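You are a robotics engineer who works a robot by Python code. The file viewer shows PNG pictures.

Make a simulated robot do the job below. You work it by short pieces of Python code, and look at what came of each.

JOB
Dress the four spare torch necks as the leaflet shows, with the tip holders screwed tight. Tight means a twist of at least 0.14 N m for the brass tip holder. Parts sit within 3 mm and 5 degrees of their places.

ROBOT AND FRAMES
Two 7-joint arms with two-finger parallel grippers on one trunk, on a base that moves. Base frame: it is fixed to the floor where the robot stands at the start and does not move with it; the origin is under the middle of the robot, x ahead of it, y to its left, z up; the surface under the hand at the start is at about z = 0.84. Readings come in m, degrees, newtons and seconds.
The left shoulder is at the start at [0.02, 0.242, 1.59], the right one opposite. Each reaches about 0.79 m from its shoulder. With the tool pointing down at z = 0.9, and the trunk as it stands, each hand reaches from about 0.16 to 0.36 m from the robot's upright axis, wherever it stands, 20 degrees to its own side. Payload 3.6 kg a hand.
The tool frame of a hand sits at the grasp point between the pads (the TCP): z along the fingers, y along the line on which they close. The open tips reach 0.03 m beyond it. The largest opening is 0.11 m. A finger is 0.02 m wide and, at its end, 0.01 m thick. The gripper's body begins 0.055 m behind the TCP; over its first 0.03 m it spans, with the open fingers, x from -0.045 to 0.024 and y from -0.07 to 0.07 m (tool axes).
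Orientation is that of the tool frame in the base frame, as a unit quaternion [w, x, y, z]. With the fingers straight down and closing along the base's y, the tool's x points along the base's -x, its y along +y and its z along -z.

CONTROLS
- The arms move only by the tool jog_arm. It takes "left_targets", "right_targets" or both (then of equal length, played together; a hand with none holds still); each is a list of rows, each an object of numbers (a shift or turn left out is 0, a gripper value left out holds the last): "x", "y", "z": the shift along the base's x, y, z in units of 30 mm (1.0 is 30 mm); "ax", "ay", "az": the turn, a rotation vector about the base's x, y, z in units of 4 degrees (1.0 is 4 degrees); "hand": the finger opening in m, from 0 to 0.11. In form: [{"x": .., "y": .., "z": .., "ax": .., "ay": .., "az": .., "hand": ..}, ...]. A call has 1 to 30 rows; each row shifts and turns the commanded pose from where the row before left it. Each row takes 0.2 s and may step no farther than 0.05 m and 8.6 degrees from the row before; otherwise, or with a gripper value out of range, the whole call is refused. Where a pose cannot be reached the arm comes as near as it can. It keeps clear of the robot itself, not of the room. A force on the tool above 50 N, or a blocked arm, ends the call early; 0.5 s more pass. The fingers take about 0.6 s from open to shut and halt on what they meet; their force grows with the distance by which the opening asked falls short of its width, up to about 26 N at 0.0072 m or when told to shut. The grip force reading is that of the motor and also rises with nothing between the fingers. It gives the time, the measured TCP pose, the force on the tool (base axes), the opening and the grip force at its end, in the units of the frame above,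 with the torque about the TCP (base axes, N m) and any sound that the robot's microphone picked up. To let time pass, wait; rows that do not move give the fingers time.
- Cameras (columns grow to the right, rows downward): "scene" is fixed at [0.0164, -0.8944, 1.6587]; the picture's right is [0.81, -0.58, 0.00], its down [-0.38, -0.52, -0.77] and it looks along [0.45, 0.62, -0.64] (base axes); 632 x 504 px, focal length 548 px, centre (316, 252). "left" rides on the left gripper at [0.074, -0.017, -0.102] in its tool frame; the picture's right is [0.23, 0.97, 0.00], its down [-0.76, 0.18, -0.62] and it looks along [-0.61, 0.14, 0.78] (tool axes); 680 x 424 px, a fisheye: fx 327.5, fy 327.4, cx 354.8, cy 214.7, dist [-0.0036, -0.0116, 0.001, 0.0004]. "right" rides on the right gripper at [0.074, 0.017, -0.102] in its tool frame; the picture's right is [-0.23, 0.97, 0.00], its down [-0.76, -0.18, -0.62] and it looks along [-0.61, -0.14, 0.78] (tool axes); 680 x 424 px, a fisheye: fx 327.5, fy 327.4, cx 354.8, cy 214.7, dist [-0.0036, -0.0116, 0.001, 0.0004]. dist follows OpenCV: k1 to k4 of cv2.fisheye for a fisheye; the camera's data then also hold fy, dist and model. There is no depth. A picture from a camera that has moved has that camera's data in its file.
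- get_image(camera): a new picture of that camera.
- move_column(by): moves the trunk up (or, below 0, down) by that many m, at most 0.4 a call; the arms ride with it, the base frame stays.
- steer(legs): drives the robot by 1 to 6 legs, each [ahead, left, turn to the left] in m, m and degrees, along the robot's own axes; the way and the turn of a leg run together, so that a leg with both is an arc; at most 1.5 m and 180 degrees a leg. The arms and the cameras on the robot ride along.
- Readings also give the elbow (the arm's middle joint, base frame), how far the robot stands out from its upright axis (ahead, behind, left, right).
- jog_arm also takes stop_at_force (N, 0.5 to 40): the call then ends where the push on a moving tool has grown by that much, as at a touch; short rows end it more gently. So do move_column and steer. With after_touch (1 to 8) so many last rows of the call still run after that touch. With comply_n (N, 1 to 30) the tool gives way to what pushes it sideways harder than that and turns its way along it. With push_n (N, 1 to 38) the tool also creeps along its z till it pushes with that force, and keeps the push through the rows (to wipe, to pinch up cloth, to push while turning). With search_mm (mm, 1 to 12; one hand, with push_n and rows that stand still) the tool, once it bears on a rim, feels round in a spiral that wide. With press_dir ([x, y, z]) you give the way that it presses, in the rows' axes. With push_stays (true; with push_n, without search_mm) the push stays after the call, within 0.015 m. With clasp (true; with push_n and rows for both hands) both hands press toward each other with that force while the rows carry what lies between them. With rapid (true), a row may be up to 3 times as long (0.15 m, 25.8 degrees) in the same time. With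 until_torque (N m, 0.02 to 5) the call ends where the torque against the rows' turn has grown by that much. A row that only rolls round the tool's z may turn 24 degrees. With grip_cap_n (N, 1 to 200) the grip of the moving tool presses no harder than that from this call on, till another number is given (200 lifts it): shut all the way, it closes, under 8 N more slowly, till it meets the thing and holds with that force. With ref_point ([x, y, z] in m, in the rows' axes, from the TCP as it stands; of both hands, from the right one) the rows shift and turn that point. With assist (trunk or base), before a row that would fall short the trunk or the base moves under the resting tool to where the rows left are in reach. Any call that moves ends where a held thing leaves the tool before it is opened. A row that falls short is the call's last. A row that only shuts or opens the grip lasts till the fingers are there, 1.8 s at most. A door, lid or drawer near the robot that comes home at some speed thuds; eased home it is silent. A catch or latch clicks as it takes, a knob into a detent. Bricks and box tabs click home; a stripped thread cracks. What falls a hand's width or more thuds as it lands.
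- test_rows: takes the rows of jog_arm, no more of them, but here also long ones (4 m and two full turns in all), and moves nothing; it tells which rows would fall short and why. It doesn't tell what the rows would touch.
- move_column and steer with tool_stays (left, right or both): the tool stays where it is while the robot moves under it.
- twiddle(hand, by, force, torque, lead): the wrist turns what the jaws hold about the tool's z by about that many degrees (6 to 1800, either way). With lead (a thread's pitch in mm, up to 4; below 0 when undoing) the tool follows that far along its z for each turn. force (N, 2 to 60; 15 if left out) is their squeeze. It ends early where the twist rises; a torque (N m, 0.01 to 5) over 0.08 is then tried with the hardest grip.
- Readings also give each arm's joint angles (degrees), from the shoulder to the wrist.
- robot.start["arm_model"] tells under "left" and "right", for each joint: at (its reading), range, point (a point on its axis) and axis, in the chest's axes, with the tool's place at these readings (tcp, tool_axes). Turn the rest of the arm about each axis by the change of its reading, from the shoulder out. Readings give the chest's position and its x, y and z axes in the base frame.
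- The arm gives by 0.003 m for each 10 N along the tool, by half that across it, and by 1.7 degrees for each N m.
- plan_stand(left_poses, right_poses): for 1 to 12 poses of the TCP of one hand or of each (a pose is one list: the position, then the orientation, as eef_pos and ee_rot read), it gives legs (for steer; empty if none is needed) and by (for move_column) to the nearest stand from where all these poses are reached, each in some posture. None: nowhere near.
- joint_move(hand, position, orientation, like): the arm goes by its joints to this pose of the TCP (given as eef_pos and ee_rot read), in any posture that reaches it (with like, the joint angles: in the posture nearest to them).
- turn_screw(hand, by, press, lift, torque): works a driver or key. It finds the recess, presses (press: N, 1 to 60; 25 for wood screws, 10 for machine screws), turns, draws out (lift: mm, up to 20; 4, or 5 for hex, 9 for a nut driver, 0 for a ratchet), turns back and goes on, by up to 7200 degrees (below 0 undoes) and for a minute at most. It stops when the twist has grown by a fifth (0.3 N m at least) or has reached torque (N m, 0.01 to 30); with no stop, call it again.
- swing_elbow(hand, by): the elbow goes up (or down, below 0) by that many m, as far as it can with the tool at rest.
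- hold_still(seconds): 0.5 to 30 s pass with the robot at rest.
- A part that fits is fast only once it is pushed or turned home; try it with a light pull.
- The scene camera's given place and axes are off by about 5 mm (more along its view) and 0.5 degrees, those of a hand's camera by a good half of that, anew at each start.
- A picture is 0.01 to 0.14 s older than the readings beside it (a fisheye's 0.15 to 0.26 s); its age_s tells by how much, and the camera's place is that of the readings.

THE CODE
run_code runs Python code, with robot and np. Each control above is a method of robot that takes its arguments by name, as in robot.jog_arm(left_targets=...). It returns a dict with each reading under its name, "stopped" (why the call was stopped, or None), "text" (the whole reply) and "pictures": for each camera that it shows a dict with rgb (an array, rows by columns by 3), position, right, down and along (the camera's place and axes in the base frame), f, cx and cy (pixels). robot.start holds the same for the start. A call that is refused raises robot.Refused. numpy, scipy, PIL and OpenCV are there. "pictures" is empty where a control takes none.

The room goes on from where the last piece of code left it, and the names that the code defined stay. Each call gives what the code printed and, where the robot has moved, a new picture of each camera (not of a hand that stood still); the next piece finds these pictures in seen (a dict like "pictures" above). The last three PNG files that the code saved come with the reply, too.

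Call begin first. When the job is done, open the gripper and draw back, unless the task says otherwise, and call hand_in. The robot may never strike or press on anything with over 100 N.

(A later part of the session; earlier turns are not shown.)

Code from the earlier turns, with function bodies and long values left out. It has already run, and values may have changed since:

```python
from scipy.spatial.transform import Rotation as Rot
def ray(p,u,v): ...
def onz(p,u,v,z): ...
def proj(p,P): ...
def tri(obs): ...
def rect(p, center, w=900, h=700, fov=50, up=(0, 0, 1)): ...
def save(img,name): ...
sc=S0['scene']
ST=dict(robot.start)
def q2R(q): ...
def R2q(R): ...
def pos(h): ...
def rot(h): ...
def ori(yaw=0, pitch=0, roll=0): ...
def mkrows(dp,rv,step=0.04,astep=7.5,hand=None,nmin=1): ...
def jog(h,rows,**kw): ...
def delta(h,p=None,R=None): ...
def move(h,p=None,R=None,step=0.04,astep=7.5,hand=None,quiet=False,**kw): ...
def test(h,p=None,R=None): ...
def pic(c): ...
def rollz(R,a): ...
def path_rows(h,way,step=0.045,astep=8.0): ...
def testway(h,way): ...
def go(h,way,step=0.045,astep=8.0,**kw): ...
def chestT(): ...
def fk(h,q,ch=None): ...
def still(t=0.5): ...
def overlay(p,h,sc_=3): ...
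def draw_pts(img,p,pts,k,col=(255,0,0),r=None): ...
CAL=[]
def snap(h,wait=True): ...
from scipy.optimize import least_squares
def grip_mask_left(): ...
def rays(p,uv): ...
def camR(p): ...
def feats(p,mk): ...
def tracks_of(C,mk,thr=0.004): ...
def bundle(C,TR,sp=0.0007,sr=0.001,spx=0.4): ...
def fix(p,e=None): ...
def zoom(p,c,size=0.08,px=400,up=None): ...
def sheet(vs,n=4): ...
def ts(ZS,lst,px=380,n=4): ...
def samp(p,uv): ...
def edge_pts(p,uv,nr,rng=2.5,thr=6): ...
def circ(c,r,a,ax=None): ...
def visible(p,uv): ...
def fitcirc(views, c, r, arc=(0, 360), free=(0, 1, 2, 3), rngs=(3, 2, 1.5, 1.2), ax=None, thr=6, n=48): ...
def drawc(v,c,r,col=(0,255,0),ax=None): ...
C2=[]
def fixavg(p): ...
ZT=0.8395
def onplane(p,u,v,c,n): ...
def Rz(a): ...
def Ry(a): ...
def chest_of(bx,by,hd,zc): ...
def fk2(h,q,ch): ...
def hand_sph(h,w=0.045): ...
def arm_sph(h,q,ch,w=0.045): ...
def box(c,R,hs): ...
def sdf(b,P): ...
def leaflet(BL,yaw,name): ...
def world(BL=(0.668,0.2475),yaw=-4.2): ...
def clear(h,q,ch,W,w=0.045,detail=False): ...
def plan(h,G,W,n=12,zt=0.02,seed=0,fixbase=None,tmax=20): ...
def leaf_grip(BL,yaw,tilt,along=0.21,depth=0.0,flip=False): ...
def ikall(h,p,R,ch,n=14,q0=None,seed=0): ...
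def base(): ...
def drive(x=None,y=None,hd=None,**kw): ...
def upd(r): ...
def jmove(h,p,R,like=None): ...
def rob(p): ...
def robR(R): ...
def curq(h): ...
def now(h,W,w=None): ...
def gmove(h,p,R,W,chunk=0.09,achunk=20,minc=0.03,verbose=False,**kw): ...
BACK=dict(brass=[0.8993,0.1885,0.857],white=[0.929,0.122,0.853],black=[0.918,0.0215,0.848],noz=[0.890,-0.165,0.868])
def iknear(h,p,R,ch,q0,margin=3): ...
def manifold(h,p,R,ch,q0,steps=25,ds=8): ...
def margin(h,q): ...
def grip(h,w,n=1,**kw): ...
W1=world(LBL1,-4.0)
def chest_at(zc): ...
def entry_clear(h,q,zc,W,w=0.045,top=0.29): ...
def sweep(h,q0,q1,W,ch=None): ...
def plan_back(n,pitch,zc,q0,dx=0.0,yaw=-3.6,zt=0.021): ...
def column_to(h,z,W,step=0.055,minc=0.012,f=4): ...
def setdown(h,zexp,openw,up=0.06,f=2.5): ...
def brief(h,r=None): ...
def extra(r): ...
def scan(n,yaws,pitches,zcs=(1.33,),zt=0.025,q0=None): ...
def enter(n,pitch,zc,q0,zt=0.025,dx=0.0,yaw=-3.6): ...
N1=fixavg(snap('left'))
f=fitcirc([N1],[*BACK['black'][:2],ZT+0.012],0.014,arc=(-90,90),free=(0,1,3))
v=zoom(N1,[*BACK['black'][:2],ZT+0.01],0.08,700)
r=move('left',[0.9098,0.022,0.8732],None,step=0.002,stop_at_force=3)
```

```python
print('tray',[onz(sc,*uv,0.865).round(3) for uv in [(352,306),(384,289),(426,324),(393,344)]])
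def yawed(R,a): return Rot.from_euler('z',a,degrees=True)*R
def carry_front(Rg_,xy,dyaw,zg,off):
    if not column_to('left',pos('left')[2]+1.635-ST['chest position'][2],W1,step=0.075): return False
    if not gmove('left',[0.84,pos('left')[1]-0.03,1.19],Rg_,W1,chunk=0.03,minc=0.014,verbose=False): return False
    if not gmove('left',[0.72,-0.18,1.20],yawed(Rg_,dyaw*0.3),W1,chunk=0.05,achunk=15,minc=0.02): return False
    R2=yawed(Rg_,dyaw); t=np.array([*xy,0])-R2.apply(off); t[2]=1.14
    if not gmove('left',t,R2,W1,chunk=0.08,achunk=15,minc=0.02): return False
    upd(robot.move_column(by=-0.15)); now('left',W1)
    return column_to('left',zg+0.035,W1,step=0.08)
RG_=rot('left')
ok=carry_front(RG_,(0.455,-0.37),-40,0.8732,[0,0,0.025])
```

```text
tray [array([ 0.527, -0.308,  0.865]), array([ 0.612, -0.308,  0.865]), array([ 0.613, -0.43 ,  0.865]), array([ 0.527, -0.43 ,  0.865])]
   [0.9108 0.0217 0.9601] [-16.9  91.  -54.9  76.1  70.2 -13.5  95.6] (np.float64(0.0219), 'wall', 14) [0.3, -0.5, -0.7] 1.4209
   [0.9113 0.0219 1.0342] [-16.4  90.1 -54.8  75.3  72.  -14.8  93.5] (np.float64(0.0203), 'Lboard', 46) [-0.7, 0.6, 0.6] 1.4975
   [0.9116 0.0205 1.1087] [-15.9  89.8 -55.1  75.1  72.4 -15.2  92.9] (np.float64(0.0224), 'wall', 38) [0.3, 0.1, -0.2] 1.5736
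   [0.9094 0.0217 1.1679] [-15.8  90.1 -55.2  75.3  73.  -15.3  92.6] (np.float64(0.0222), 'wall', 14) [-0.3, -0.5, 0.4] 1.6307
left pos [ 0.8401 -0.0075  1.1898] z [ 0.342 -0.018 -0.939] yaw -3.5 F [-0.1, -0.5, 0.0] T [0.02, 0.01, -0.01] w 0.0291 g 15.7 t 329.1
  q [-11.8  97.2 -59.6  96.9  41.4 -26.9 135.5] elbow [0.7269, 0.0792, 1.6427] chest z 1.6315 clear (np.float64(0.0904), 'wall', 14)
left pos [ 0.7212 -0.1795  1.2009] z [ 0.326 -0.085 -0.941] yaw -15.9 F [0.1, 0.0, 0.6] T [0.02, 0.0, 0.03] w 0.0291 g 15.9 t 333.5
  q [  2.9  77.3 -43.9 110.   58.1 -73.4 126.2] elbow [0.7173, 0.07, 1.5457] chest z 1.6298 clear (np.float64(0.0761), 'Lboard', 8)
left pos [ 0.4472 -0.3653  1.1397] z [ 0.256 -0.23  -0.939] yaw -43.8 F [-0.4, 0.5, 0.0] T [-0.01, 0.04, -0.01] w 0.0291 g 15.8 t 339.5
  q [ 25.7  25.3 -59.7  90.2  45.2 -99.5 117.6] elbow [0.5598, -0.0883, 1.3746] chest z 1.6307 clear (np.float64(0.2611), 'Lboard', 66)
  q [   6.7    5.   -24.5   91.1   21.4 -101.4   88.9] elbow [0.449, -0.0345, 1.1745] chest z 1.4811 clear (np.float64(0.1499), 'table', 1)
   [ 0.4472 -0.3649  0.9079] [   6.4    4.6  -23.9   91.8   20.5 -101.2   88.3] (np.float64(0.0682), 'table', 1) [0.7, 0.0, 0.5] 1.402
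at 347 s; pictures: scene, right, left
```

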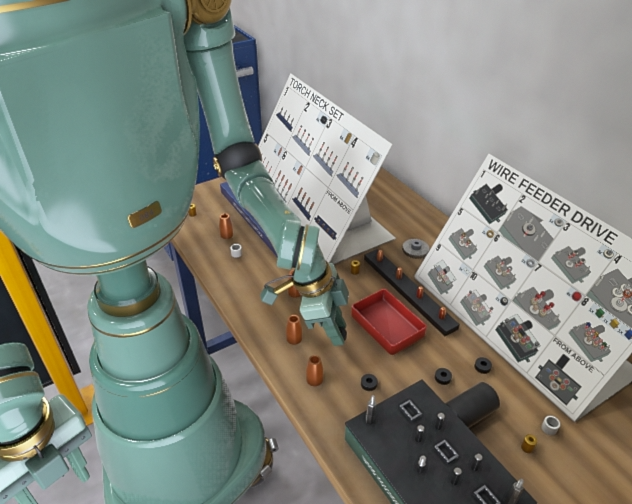

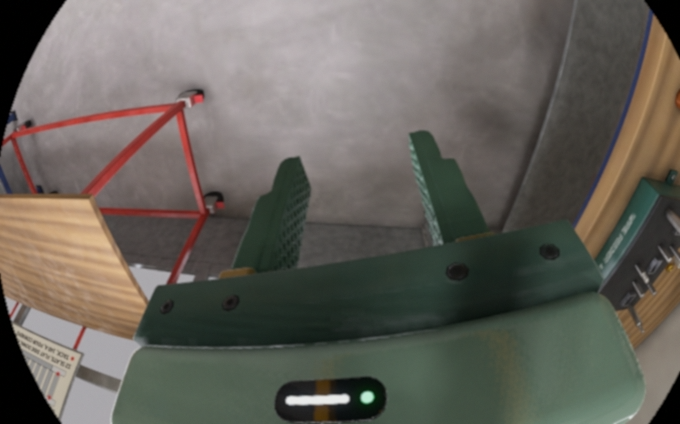

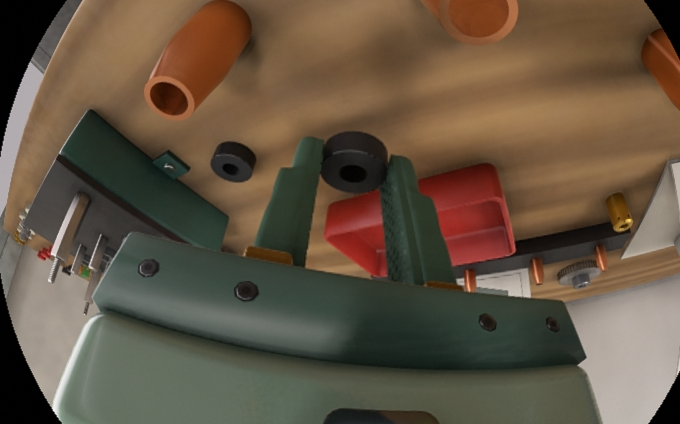

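```python
ok=setdown('left',0.8732,0.048)
def back_over():
    upd(robot.move_column(by=1.635-ST['chest position'][2]))
    return gmove('left',[0.70,-0.18,1.22],ori(-15,12),W1,chunk=0.1,achunk=20,minc=0.03)
if ok:
    ok=back_over()
    BACK['white']=[0.929,0.1222,0.851]
    scan('white',(-3.6,),(19,22,25),zcs=(1.32,1.35))
```

```text
>> stopped in row 9 (left hand): touch
left pos [ 0.4473 -0.3651  0.8734] z [ 0.258 -0.23  -0.938] yaw -43.8 F [0.9, 0.2, 0.8] T [-0.01, 0.0, 0.01] w 0.0291 g 15.8 t 351.4
left pos [ 0.4481 -0.3642  0.9312] z [ 0.253 -0.232 -0.939] yaw -43.6 F [0.6, -0.7, 0.7] T [0.06, 0.02, 0.01] w 0.0481 g 0.1 t 354.3
left pos [ 0.7022 -0.1795  1.2201] z [ 0.2   -0.051 -0.979] yaw -15.3 F [0.4, 0.0, -0.4] T [-0.03, -0.03, -0.02] w 0.0481 g 0.1 t 361.6
  q [ -10.    16.6   25.1  111.8   55.2 -124.2   85.8] elbow [0.5125, 0.0701, 1.3406] chest z 1.6363 clear (np.float64(0.0963), 'Lboard', 8)
1.32 -3.6 19 (np.float64(0.0165), 'wall', 14) [-23.  94. -70.  71.  68.  14.  92.] (np.float64(0.0165), 'wall', 14, np.float64(0.0))
1.32 -3.6 22 (np.float64(0.0216), 'wall', 14) [-22.  94. -72.  73.  93.  15.  67.] (np.float64(0.0182), 'Lboard', 46, np.float64(0.16))
1.32 -3.6 25 (np.float64(0.0156), 'Lboard', 55) [-25.  94. -70.  75. 111.  18.  48.] (np.float64(0.0124), 'Lboard', 46, np.float64(0.16))
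1.35 -3.6 19 (np.float64(0.0165), 'wall', 14) [-22.  87. -67.  64.  54.  10. 104.] (np.float64(0.0165), 'wall', 14, np.float64(0.0))
1.35 -3.6 22 (np.float64(0.0216), 'wall', 14) [-25.  88. -65.  67.  88.  10.  70.] (np.float64(0.0182), 'Lboard', 46, np.float64(0.16))
1.35 -3.6 25 (np.float64(0.0143), 'Lboard', 55) [  17.   88. -110.   69.  112.   15.   47.] (np.float64(0.0124), 'Lboard', 46, np.float64(0.16))
at 362 s; pictures: scene, right, left
```

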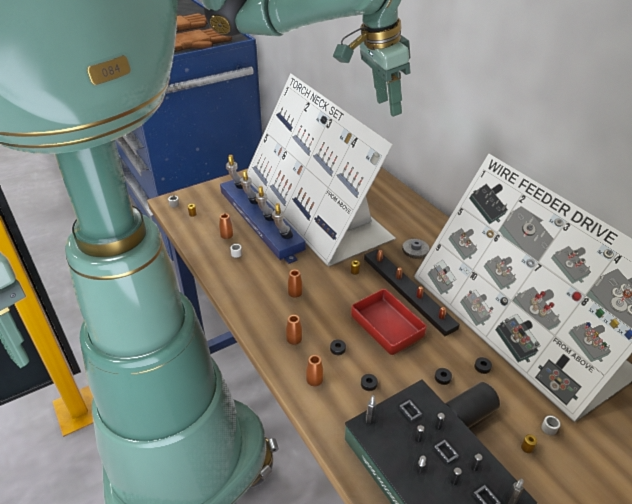

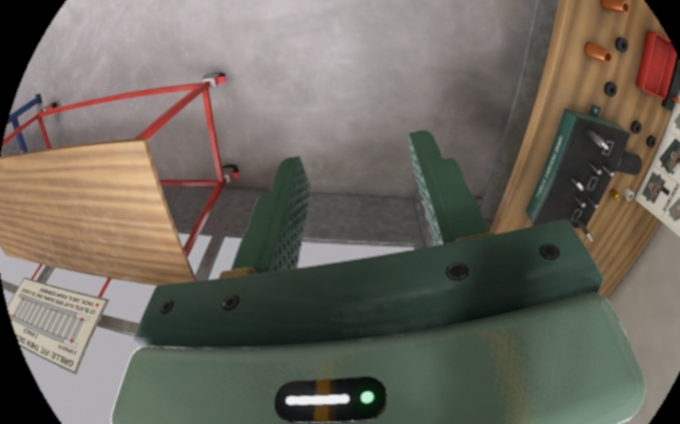

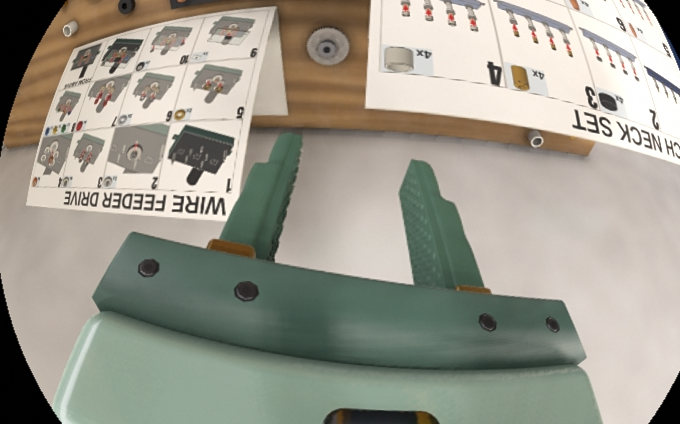

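```python
upd(robot.swing_elbow(hand='left',by=0.2)); now('left',W1)
GB=enter('white',21.5,1.34,[0,90,-92,70,88,12,70])
```

```text
q [-10.4  75.3 -24.6 112.1  69.3 -77.7 119.4] elbow [0.712, 0.0868, 1.5385] chest z 1.6361 clear (np.float64(0.0974), 'Lboard', 8)
white grasp [0.9199 0.1228 0.8743] [  14.   90. -106.   69.   86.   12.   73.] (np.float64(0.0207), 'wall', 14) 
 entry [0.9199 0.1228 1.1704] [  15.   90. -105.   69.   84.    7.   76.] 0.0 (np.float64(0.0193), 'Lboard', 46, np.float64(0.12)) 
 sweep ((np.float64(0.0069), 'Lboard', 1), np.float64(0.093), np.float64(1.119))
[  2.  96. -93.  81. 127.  11.  31.] ((np.float64(0.0117), 'Lboard', 7), np.float64(0.12), np.float64(1.138))
no go
at 364 s; pictures: scene
```

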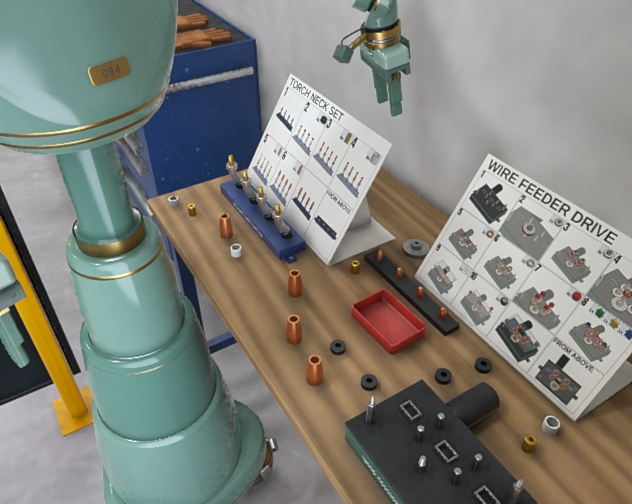

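```python
ok=gmove('left',[0.85,-0.04,1.22],ori(-3.6,20),W1,chunk=0.06,achunk=15,minc=0.03)
if ok: GB=enter('white',21.5,1.34,[0,90,-92,70,88,12,70])
```

```text
left pos [ 0.8486 -0.0398  1.2171] z [ 0.34  -0.021 -0.94 ] yaw -3.6 F [-0.5, -0.7, -0.3] T [0.04, -0.02, -0.01] w 0.0481 g 0.1 t 367.1
  q [-25.5 101.4 -43.5  97.6  51.2 -27.  129.9] elbow [0.7298, 0.0594, 1.6648] chest z 1.634 clear (np.float64(0.0796), 'wall', 38)
white grasp [0.9199 0.1228 0.8743] [  14.   90. -106.   69.   86.   12.   73.] (np.float64(0.0207), 'wall', 14) 
 entry [0.9199 0.1228 1.1683] [  15.   90. -105.   68.   83.    8.   77.] 0.0 (np.float64(0.0193), 'Lboard', 46, np.float64(0.12)) 
 sweep ((np.float64(0.0207), 'wall', 14), np.float64(0.024), np.float64(1.168))
[  2.  96. -94.  81. 126.  11.  32.] ((np.float64(0.0506), 'wall', 38), np.float64(0.031), np.float64(1.184))
left pos [0.8909 0.1232 1.1884] z [ 0.363 -0.029 -0.931] yaw -3.4 F [1.3, -0.1, -0.6] T [-0.01, 0.01, 0.01] w 0.0481 g 0.0 t 369.3
  q [0.4, 94.6, -91.9, 79.9, 123.4, 11.3, 34.9] elbow [0.7222, 0.098, 1.6388]
  q [  0.4  94.6 -91.9  79.9 123.4  11.3  34.9] elbow [0.7222, 0.098, 1.6388] chest z 1.6403 clear (np.float64(0.0498), 'wall', 14)
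  q [  1.9  91.6 -92.5  74.2 114.5   8.6  45. ] elbow [0.7265, 0.0973, 1.6209] chest z 1.6403 clear (np.float64(0.0365), 'wall', 14)
  q [  2.4  88.6 -92.3  67.7  88.5   6.9  71.9] elbow [0.7227, 0.0959, 1.6038] chest z 1.6403 clear (np.float64(0.021), 'wall', 14)
left pos [0.9192 0.121  1.1693] z [ 0.371 -0.019 -0.929] yaw -3.5 F [0.0, -0.1, 0.2] T [-0.01, -0.02, -0.01] w 0.0481 g 0.0 t 371.7
  q [  2.4  88.6 -92.3  67.7  88.5   6.9  71.9] elbow [0.7227, 0.0959, 1.6038] chest z 1.6403 clear (np.float64(0.021), 'wall', 14)
at 372 s; pictures: scene, left
```

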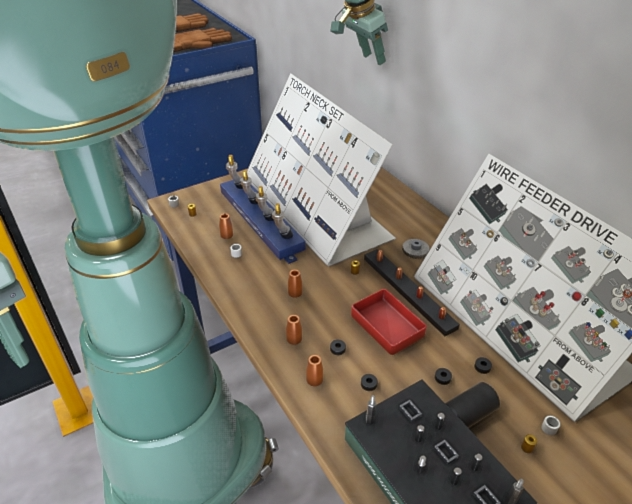

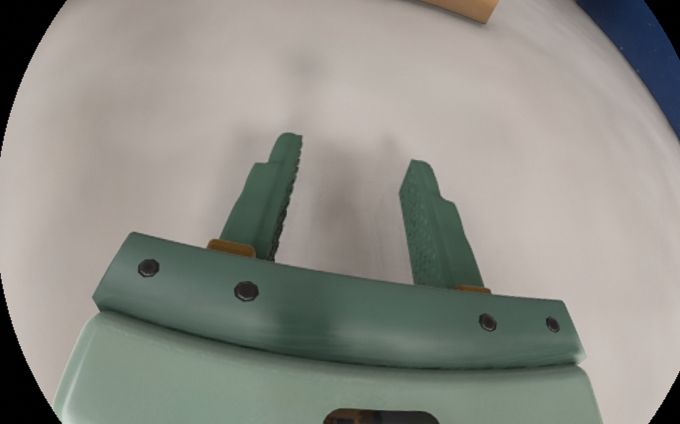

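```python
grip('left',0.042)
ok=column_to('left',0.912,W1,step=0.045)
N1=fixavg(snap('left'))
f=fitcirc([N1],[*BACK['white'][:2],ZT+0.02],0.0122,arc=(-90,90),free=(0,1)); print(f)
f2=fitcirc([N1],[0.8993,0.1885,ZT+0.026],0.0043,free=(0,1)); print(f2)
v=zoom(N1,[*BACK['white'][:2],ZT+0.01],0.08,500); drawc(v,f[0][:3],f[0][3]); save(v,'a.png')
```

```text
[0.9181 0.1228 1.1228] [ -6.5  88.  -83.1  67.2  88.3   6.8  71.8] (np.float64(0.0219), 'wall', 14) [0.5, 0.1, -0.3] 1.5981
   [0.9179 0.1221 1.0785] [-14.   88.  -75.3  67.2  87.8   6.6  72.1] (np.float64(0.0214), 'wall', 14) [0.1, -0.3, -0.7] 1.5544
   [0.9192 0.1221 1.0334] [-18.5  88.1 -70.5  67.4  88.1   6.6  71.6] (np.float64(0.0164), 'Lboard', 46) [-0.9, -0.7, 0.2] 1.5067
   [0.919  0.1225 0.989 ] [-23.4  88.2 -65.6  67.6  87.9   6.9  71.5] (np.float64(0.0234), 'wall', 38) [-0.1, 0.4, -0.4] 1.4618
   [0.919  0.1224 0.9441] [-25.7  88.  -63.2  67.4  87.7   7.4  71.6] (np.float64(0.0219), 'wall', 14) [0.3, -0.6, 0.8] 1.418
   [0.9186 0.1213 0.9111] [-25.5  87.8 -63.3  67.2  87.3   7.9  71.8] (np.float64(0.0227), 'wall', 14) [0.3, 0.0, -0.3] 1.3864
(array([0.929 , 0.121 , 0.8595, 0.0122]), 0.05673544452985181, 24)
(array([0.8994, 0.1893, 0.8655, 0.0043]), 0.16495817131335866, 40)
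at 393 s; pictures: scene, right, left, a.png
```

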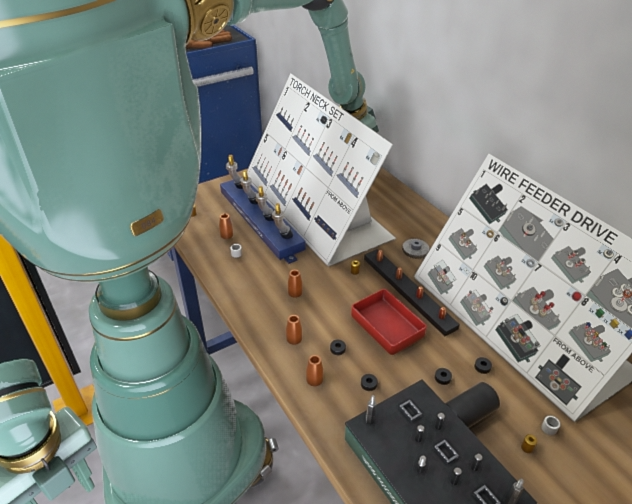

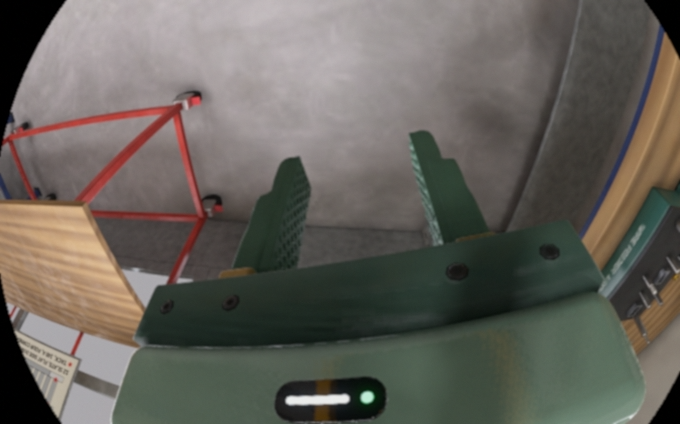

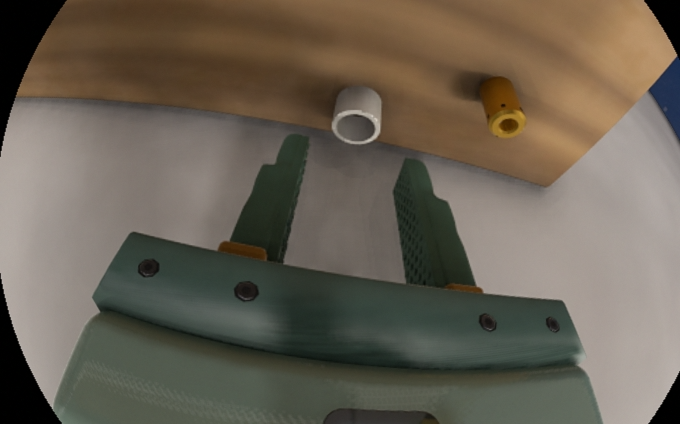

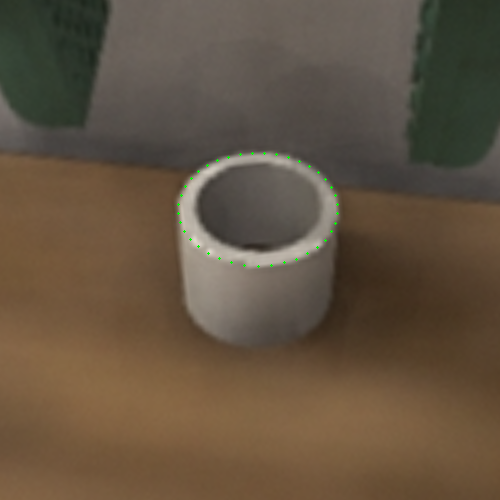

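```python
ok=column_to('left',0.881,W1,step=0.035)
r=move('left',[0.9195,0.1218,0.8748],None,step=0.002,stop_at_force=3); now('left',W1)
if r['stopped']: jog('left',mkrows([0,0,0.0015],[0,0,0]))
grip('left',0.0,grip_cap_n=12); still(0.5); brief('left'); ZG=pos('left')[2]
jog('left',mkrows([0,0,0.012],[0,0,0],0.004)); still(0.5); brief('left'); now('left',W1)
RG_=rot('left')
```

```text
[0.919  0.1223 0.8805] [-27.2  87.9 -61.7  67.3  87.2   8.7  71.8] (np.float64(0.0223), 'wall', 14) [-0.7, 0.2, -0.9] 1.3562
left pos [0.92   0.1209 0.876 ] z [ 0.369 -0.019 -0.929] yaw -3.7 F [-0.1, -0.4, -0.1] T [0.01, -0.02, -0.02] w 0.0421 g 0.1 t 396.3
  q [-26.3  86.7 -61.4  65.9  83.8   7.7  74.7] elbow [0.7204, 0.0894, 1.3075] chest z 1.3562 clear (np.float64(0.0212), 'wall', 14)
left pos [0.9202 0.1205 0.8763] z [ 0.369 -0.019 -0.929] yaw -3.7 F [0.0, -0.5, -0.2] T [-0.02, -0.01, 0.04] w 0.0236 g 10.0 t 398.3
left pos [0.9188 0.1221 0.8861] z [ 0.369 -0.019 -0.929] yaw -3.7 F [-0.4, 0.0, -0.3] T [0.0, 0.01, -0.05] w 0.0236 g 10.4 t 399.8
  q [-27.5  89.2 -62.1  68.4  88.3   9.2  71.3] elbow [0.7237, 0.0818, 1.3209] chest z 1.3562 clear (np.float64(0.0209), 'wall', 14)
at 400 s; pictures: scene, right, left
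```

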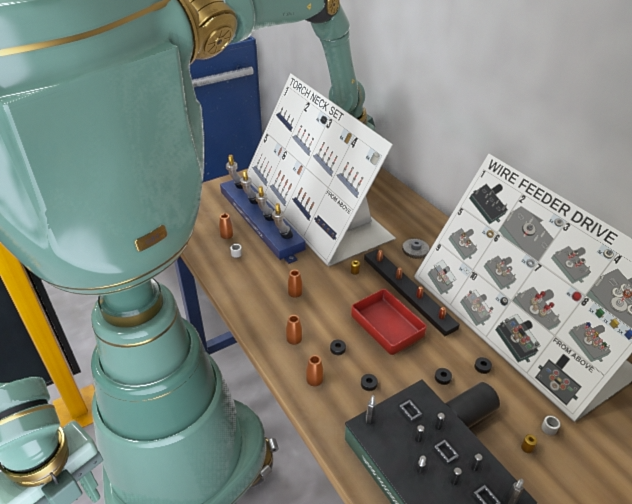

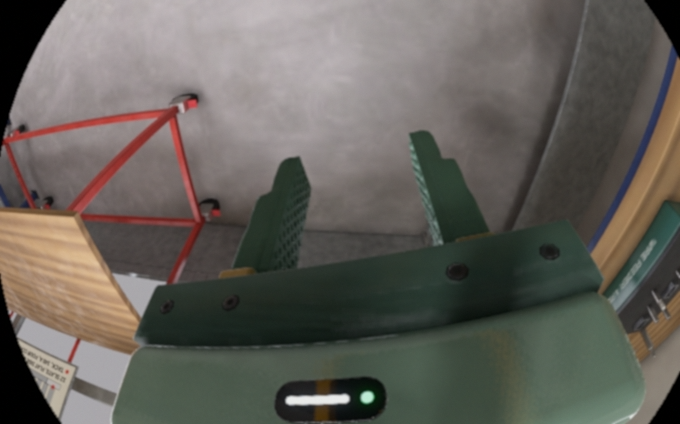

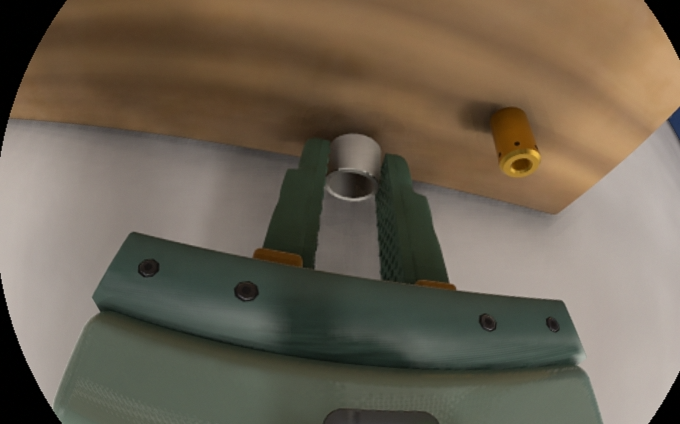

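```python
def carry_front(Rg_,xy,dyaw,zg,off):
    if not column_to('left',pos('left')[2]+1.64-ST['chest position'][2],W1,step=0.075): return False
    if not gmove('left',[min(pos('left')[0],0.885),-0.05,1.185],Rg_,W1,chunk=0.04,minc=0.014,verbose=True): return False
    if not gmove('left',[0.72,-0.18,1.20],yawed(Rg_,dyaw*0.3),W1,chunk=0.05,achunk=15,minc=0.02): return False
    R2=yawed(Rg_,dyaw); t=np.array([*xy,0])-R2.apply(off); t[2]=1.14
    if not gmove('left',t,R2,W1,chunk=0.08,achunk=15,minc=0.02): return False
    upd(robot.move_column(by=-0.15)); now('left',W1)
    return column_to('left',zg+0.035,W1,step=0.08)
ok=carry_front(RG_,(0.475,-0.28),-45,0.8755,[0,0,0.025])
```

```text
[0.9185 0.1205 0.9619] [-28.1  89.9 -61.8  69.2  89.5   7.9  70.6] (np.float64(0.0213), 'wall', 14) [-0.2, 0.2, -0.2] 1.4277
   [0.9196 0.1213 1.0355] [-27.8  89.6 -61.7  69.   89.3   6.9  70.9] (np.float64(0.0173), 'Lboard', 46) [-0.3, 0.2, 0.1] 1.5032
   [0.9193 0.1223 1.1128] [-27.5  89.6 -62.   68.9  89.2   6.7  71. ] (np.float64(0.0202), 'wall', 14) [0.2, 0.2, -0.2] 1.5785
   [0.9189 0.1211 1.1692] [-27.4  90.1 -62.3  69.4  89.5   6.7  70.9] (np.float64(0.0221), 'wall', 14) [0.5, 0.4, -0.2] 1.6343
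  q [-37.3  91.5 -48.1  73.7 152.1   4.1   8.9] elbow [0.7229, 0.0882, 1.6108] chest z 1.6338 clear (np.float64(0.0267), 'wall', 38)
  q [-66.6  98.  -21.1  77.9 165.1   7.2   1.3] elbow [0.7302, 0.0574, 1.6252] chest z 1.6337 clear (np.float64(0.03), 'wall', 14)
  >> left hand out of reach, approached as far as the arm can: row 1 (row 1: joint 1, 5 at its end (1 is at the shoulder); short by 0.01 m and 0.0 degrees)
  q [-66.7  99.8 -21.7  79.1 165.    8.    2.7] elbow [0.732, 0.048, 1.6277] chest z 1.6337 clear (np.float64(0.0311), 'wall', 14)
HALT None (np.float64(0.0311), 'wall', 14)
left pos [0.9044 0.0463 1.1796] z [ 0.369 -0.018 -0.929] yaw -3.7 F [0.3, 0.3, -0.6] T [0.04, 0.02, 0.01] w 0.0236 g 10.4 t 422.5
  q [-66.7  99.8 -21.7  79.1 165.    8.    2.7] elbow [0.732, 0.048, 1.6277] chest z 1.6337 clear (np.float64(0.0311), 'wall', 14)
at 423 s; pictures: scene, right, left
```

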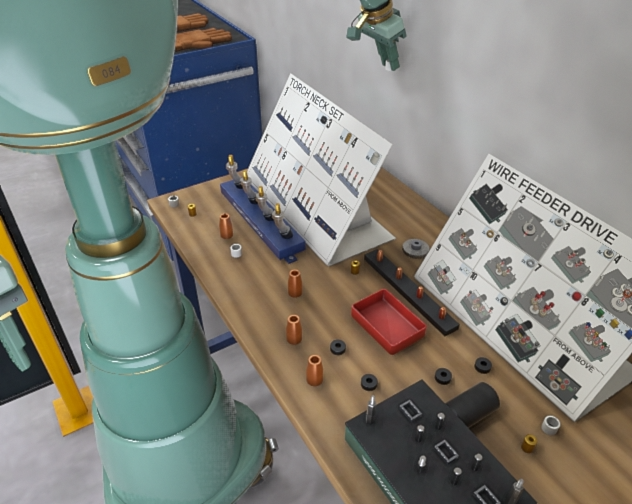

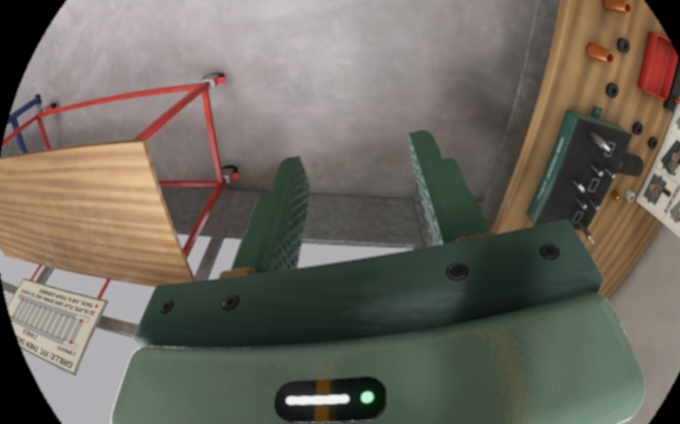

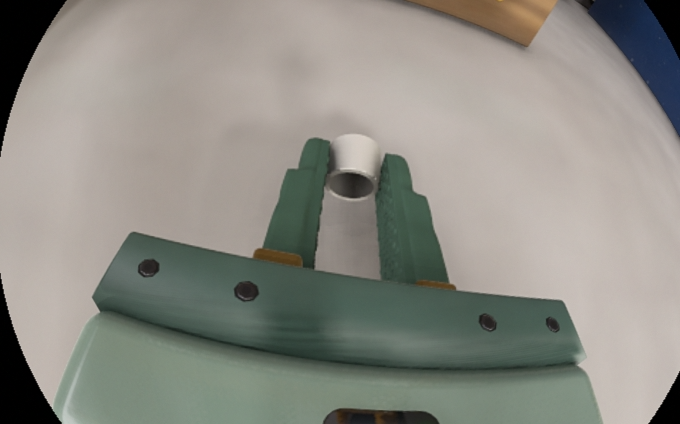

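```python
def jgo(h,p,R,q0,W,minc=0.025):
    q1,er=iknear(h,np.array(p,float),R,chestT(),q0); sw=sweep(h,curq(h),q1,W); print(q1.round(),round(er,2),sw)
    if sw[0][0]<minc or er>1: print('no go'); return False
    jmove(h,p,R,q1); now(h,W); return True
def carry_rest(Rg_,xy,dyaw,zg,off):
    if not gmove('left',[0.72,-0.18,1.20],yawed(Rg_,dyaw*0.3),W1,chunk=0.05,achunk=15,minc=0.02): return False
    R2=yawed(Rg_,dyaw); t=np.array([*xy,0])-R2.apply(off); t[2]=1.14
    if not gmove('left',t,R2,W1,chunk=0.08,achunk=15,minc=0.02): return False
    upd(robot.move_column(by=-0.15)); now('left',W1)
    return column_to('left',zg+0.035,W1,step=0.08)
ok=jgo('left',[0.84,-0.01,1.20],RG_,[-11.8,97.2,-59.6,96.9,41.4,-26.9,135.5],W1)
ok=ok and carry_rest(RG_,(0.475,-0.28),-45,0.8755,[0,0,0.025])
```

```text
[-11.  98. -61.  99.  38. -29. 140.] 0.0 ((np.float64(0.0311), 'wall', 14), np.float64(0.046), np.float64(1.175))
Traceback (most recent call last):
  File "code75", line 12, in <module>
    ok=jgo('left',[0.84,-0.01,1.20],RG_,[-11.8,97.2,-59.6,96.9,41.4,-26.9,135.5],W1)
  File "code75", line 5, in jgo
    jmove(h,p,R,q1); now(h,W); return True
    ~~~~~^^^^^^^^^^
  File "code39", line 12, in jmove
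    r=upd(robot.joint_move(hand=h,position=[float(a) for a in p],orientation=[float(a) for a in R2q(R)],**kw)); brief(h); print('  q',ST[h+'_joint angles'],'elbow',ST[h+'_elbow']); return r
          ~~~~~~~~~~~~~~~~^^^^^^^^^^^^^^^^^^^^^^^^^^^^^^^^^^^^^^^^^^^^^^^^^^^^^^^^^^^^^^^^^^^^^^^^^^^^^^^^^^^
Refused: it found no way there; nothing moved
at 423 s; pictures: scene
```

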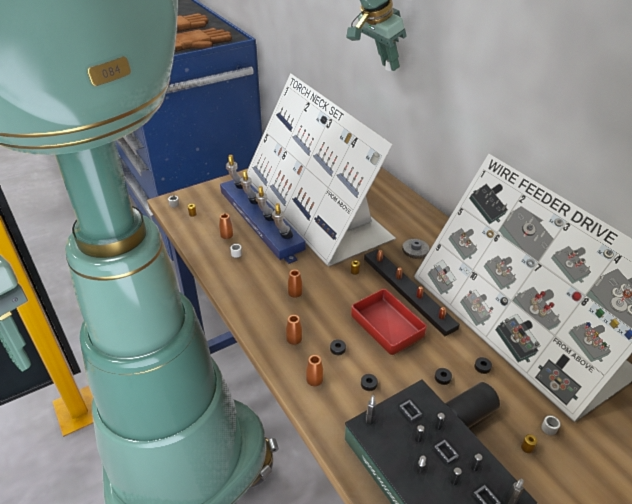

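```python
ok=gmove('left',[0.895,0.11,1.19],RG_,W1,chunk=0.025,minc=0.014,verbose=True)
try:
    ok=jgo('left',[0.84,-0.01,1.20],RG_,[-11.8,97.2,-59.6,96.9,41.4,-26.9,135.5],W1)
except Exception as ex: print(ex); ok=False
```

```text
q [-51.8  96.9 -36.1  79.9 158.    8.4   6. ] elbow [0.7291, 0.0649, 1.6292] chest z 1.6337 clear (np.float64(0.0364), 'wall', 14)
  q [-35.6  96.  -53.7  80.4 144.1   9.2  17.9] elbow [0.7285, 0.0754, 1.6324] chest z 1.6337 clear (np.float64(0.0403), 'wall', 38)
  q [-25.8  95.8 -66.4  80.4 126.5  11.4  34.2] elbow [0.729, 0.0841, 1.6335] chest z 1.6337 clear (np.float64(0.0445), 'wall', 38)
left pos [0.8942 0.1106 1.1881] z [ 0.369 -0.025 -0.929] yaw -3.6 F [-0.4, 0.1, -0.8] T [-0.01, -0.03, -0.01] w 0.0236 g 10.3 t 424.6
  q [-25.8  95.8 -66.4  80.4 126.5  11.4  34.2] elbow [0.729, 0.0841, 1.6335] chest z 1.6337 clear (np.float64(0.0445), 'wall', 38)
[-11.  98. -61.  99.  38. -29. 140.] 0.0 ((np.float64(0.0445), 'wall', 38), np.float64(0.046), np.float64(1.173))
it found no way there; nothing moved
at 425 s; pictures: scene, left
```

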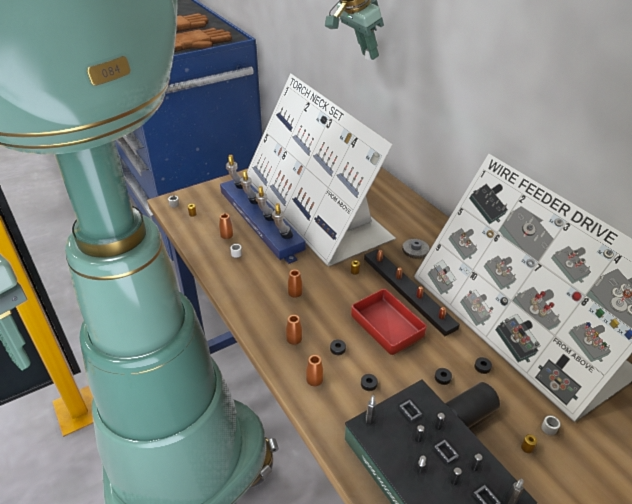

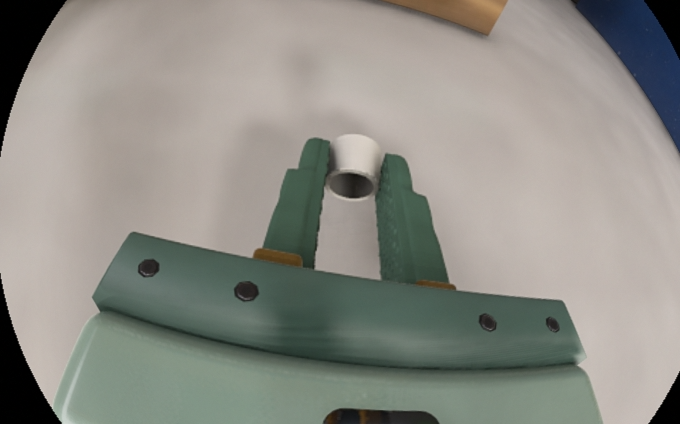

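```python
def jrows(h,qs,dq=6):
    ch=chestT(); rows=[]; pts=[]
    for qa,qb in zip(qs[:-1],qs[1:]):
        n=int(np.ceil(np.abs(qb-qa).max()/dq))
        pts+=[qa+(qb-qa)*t for t in np.arange(n)/n]
    pts.append(qs[-1]); F=[fk2(h,q,ch)[:2] for q in pts]
    for (pa,Ra),(pb,Rb_) in zip(F[:-1],F[1:]): rows+=mkrows(pb-pa,Rot.from_matrix(Rb_@Ra.T).as_rotvec(degrees=True),0.045,8)
    return rows
q0=curq('left'); qa=q0+[0,0,0,14,0,0,0]; qb=qa+[0,0,0,6,-15,-40,10]
qc,er=iknear('left',np.array([0.82,-0.10,1.21]),RG_,chestT(),qb+[10,0,0,0,-40,-10,60]); print(qc.round(),er)
for u,v_ in((q0,qa),(qa,qb),(qb,qc)): print(sweep('left',u,v_,W1),fk2('left',v_,chestT())[0],fk2('left',v_,chestT())[1][:,2])
```

```text
[ -1.  91. -52. 101.  58. -50. 127.] 0.00017525474860567266
((np.float64(0.0445), 'wall', 38), np.float64(0.004), np.float64(1.158)) [0.7844 0.0889 1.1581] [ 0.1387 -0.0674 -0.988 ]
((np.float64(0.03), 'Lboard', 0), np.float64(0.016), np.float64(1.155)) [0.6775 0.1708 1.177 ] [-0.2678  0.395  -0.8788]
((np.float64(0.0367), 'Lboard', 0), np.float64(0.033), np.float64(1.164)) [ 0.82 -0.1   1.21] [ 0.3687 -0.0195 -0.9293]
at 425 s; pictures: none, as the robot has not moved
```

```python
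qw=np.array([108,-28,58.]); tgt=np.array([0.85,0.04,1.20])
o=least_squares(lambda a:np.concatenate([(fk2('left',np.r_[a,qw],chestT())[0]-tgt)*1000,(a-q0[:4])*0.05]),q0[:4]); qb=np.r_[o.x,qw]
print(qb.round(),fk2('left',qb,chestT())[1][:,2],sweep('left',q0,qb,W1),sweep('left',qb,qc,W1))
rows=jrows('left',[q0,qb],5); print(len(rows),robot.test_rows(left_targets=rows)['text'])
if sweep('left',q0,qb,W1)[0][0]>0.03:
    jog('left',rows,stop_at_force=5); brief('left'); now('left',W1)
```

```text
[-17.  99. -56.  86. 108. -28.  58.] [ 0.1011  0.1472 -0.9839] ((np.float64(0.0445), 'wall', 38), np.float64(0.016), np.float64(1.182)) ((np.float64(0.0537), 'wall', 38), np.float64(0.022), np.float64(1.192))
8 every row is in reach
left pos [0.8483 0.0405 1.2022] z [ 0.1    0.151 -0.984] yaw -16.2 F [0.3, -1.1, -0.2] T [-0.02, 0.01, 0.0] w 0.0236 g 10.6 t 428.7
  q [-32.9 101.2 -44.7  86.6 112.3 -23.7  55.1] elbow [0.7284, 0.0559, 1.6575] chest z 1.6337 clear (np.float64(0.0549), 'wall', 38)
at 429 s; pictures: scene, left
```

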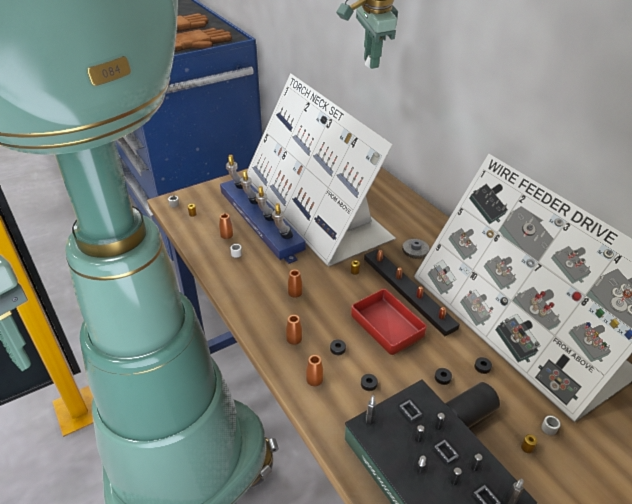

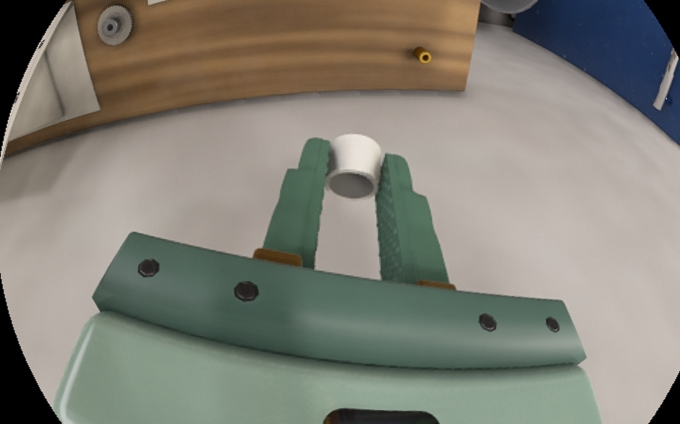

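```python
ok=gmove('left',[0.82,-0.10,1.21],RG_,W1,chunk=0.04,achunk=8,minc=0.02)
ok=ok and carry_rest(RG_,(0.475,-0.28),-45,0.8755,[0,0,0.025])
# camera in the tool frame (mean of readings, with the mount error)
_t=np.mean([p['R'].T@(p['position']-p['tcp']) for p in CAL+C2],0); _R=Rot.from_matrix([p['R'].T@camR(p) for p in CAL+C2]).mean().as_matrix()
print(_t,_R)
def toolcam(p):
    q=dict(p); q.pop('fixed',None); q.update(position=np.array([0.074,-0.017,-0.102]),right=_R[:,0],down=_R[:,1],along=_R[:,2],hand='left'); q=fix(q); q['w']=0; return q
H1=snap('left'); T1=toolcam(H1)
v=rect(T1,[0,0,0.025],700,700,25,up=(0,0,-1)); save(v,'a.png')
```

```text
left pos [ 0.819  -0.1022  1.2102] z [ 0.369 -0.023 -0.929] yaw -3.6 F [-0.8, -1.1, -0.3] T [0.0, -0.03, 0.0] w 0.0236 g 10.9 t 432.4
  q [-29.4  91.3 -23.8 100.4  57.8 -49.3 127.6] elbow [0.7279, 0.0754, 1.6188] chest z 1.6337 clear (np.float64(0.1065), 'wall', 38)
left pos [ 0.7214 -0.1795  1.2005] z [ 0.357 -0.107 -0.928] yaw -16.9 F [0.0, 0.1, 0.4] T [0.01, 0.03, 0.02] w 0.0236 g 9.8 t 435.6
  q [-13.1  70.4 -24.  110.4  54.  -78.5 122.1] elbow [0.7017, 0.0884, 1.5185] chest z 1.6337 clear (np.float64(0.0757), 'Lboard', 8)
left pos [ 0.4704 -0.2721  1.1399] z [ 0.248 -0.276 -0.929] yaw -48.6 F [0.0, -0.1, 0.9] T [0.0, 0.03, -0.01] w 0.0236 g 10.6 t 440.2
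  q [  4.4  33.4 -47.7 107.8  33.5 -97.1 109.1] elbow [0.5765, 0.0186, 1.3661] chest z 1.6363 clear (np.float64(0.2234), 'rack', 8)
  q [-12.3   8.2 -17.  108.5  16.5 -94.7  75.8] elbow [0.447, 0.0679, 1.1747] chest z 1.4859 clear (np.float64(0.1167), 'rack', 42)
   [ 0.4704 -0.2731  0.9106] [-12.4   8.5 -17.1 108.9  16.1 -94.   75.9] (np.float64(0.0698), 'table', 1) [0.3, -0.1, 0.0] 1.4071
[ 0.0737 -0.017  -0.1024] [[ 0.227  -0.7618 -0.6068]
 [ 0.9739  0.1777  0.1412]
 [ 0.0002 -0.623   0.7822]]
at 449 s; pictures: scene, right, left, a.png
```

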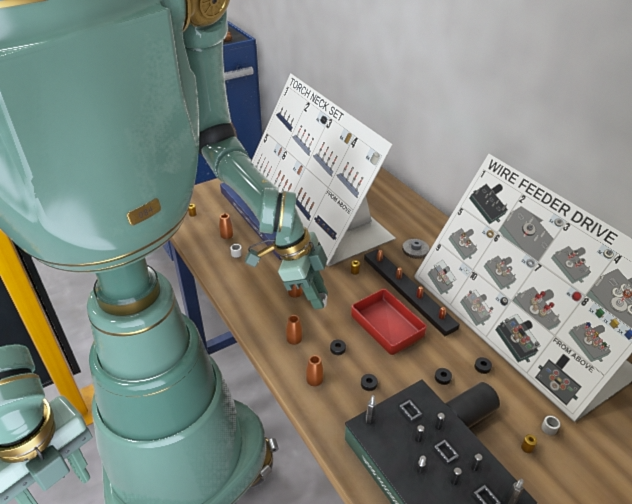

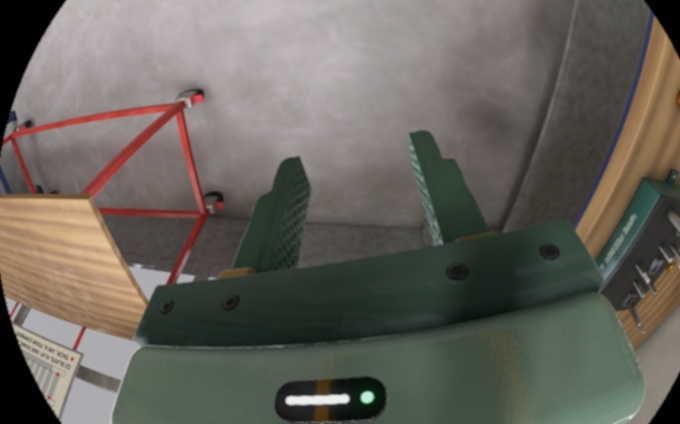

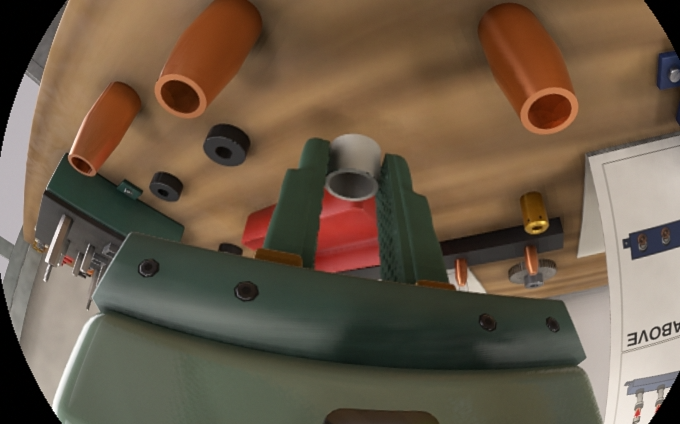

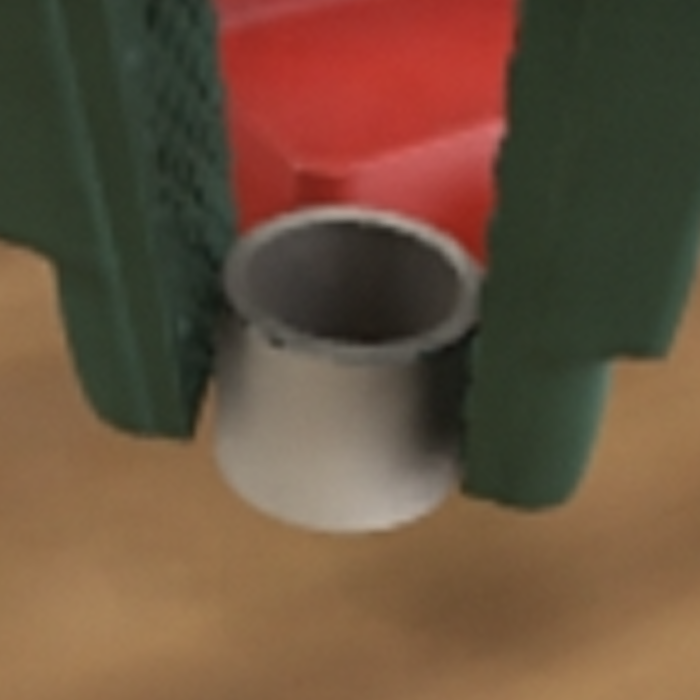

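```python
def axis_of(a,b): 
    v=np.array([np.tan(a),np.tan(b),1.0]); return v/np.linalg.norm(v)
def fitsolid(views,c,model,tilt=(0,0),free=(0,1,2,3,4),rngs=(3,2,1.5,1.2),upsign=1,thr=5,n=60,prior=None):
    # c: centre of the top face; model: list of (depth below top, radius, arcs) ; arcs from the far side
    x=np.array([*c,*tilt],float); free=list(free)
    def pts(x,p,d,r,a):
        up=axis_of(x[3],x[4])*upsign; cc=x[:3]-up*d
        e1=cc-p['position']; e1=e1-up*(e1@up); e1/=np.linalg.norm(e1); e2=np.cross(up,e1)
        return cc+r*(np.cos(a)[:,None]*e1+np.sin(a)[:,None]*e2)
    for rng in rngs:
        data=[]
        for p in views:
            for d,r,arcs in model:
                a=np.radians(np.concatenate([np.arange(lo,hi+0.1,360/n) for lo,hi in arcs]))
                uv=proj(p,pts(x,p,d,r,a)); tg=proj(p,pts(x,p,d,r,a+0.01))-uv
                nr=np.stack([tg[:,1],-tg[:,0]],1); nr/=np.linalg.norm(nr,axis=1)[:,None]
                E,ok,g=edge_pts(p,uv,nr,rng,thr); ok&=visible(p,uv)
                if ok.sum()>2: data.append((p,d,r,a[ok],E[ok],nr[ok]))
        def res(y):
            z=x.copy(); z[free]=y
            r_=np.concatenate([((proj(p,pts(z,p,d,r,a))-E)*nr).sum(1) for p,d,r,a,E,nr in data])
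            return r_ if prior is None else np.concatenate([r_,prior(z)])
        o=least_squares(res,x[free],loss='cauchy',f_scale=0.4,x_scale=np.array([0.001]*3+[0.03]*2)[free]); x[free]=o.x
    return x,round(float(np.median(np.abs(o.fun))),2),len(o.fun)
def drawsolid(v,x,model,upsign=1,col=(0,255,0)):
    up=axis_of(x[3],x[4])*upsign
    for d,r,_ in model: drawc(v,x[:3]-up*d,r,col,ax=up)
    return v
FULL=[(0,354)]
MW=[(0,0.0122,[(-80,80)]),(0,0.0096,FULL),(0.020,0.012,[(110,250)])]
up0=rot('left').inv().apply([0,0,1]); print('up in tool',up0)
c0=np.array([0,0,0.025])+up0*0.008
fx=fitsolid([T1],c0,MW,(np.arctan(up0[0]/up0[2]),np.arctan(up0[1]/up0[2])),upsign=-1); print(fx,'axis in world',rot('left').apply(-axis_of(*fx[0][3:])))
v=rect(T1,[0,0,0.025],500,500,25,up=(0,0,-1)); save(drawsolid(v,fx[0],MW,-1),'a.png')
```

```text
up in tool [-0.3711  0.0037 -0.9286]
(array([-0.0033,  0.0004,  0.0181,  0.3747, -0.0037]), 0.18, 110) axis in world [-0.0039  0.0039  1.    ]
at 449 s; pictures: a.png
```

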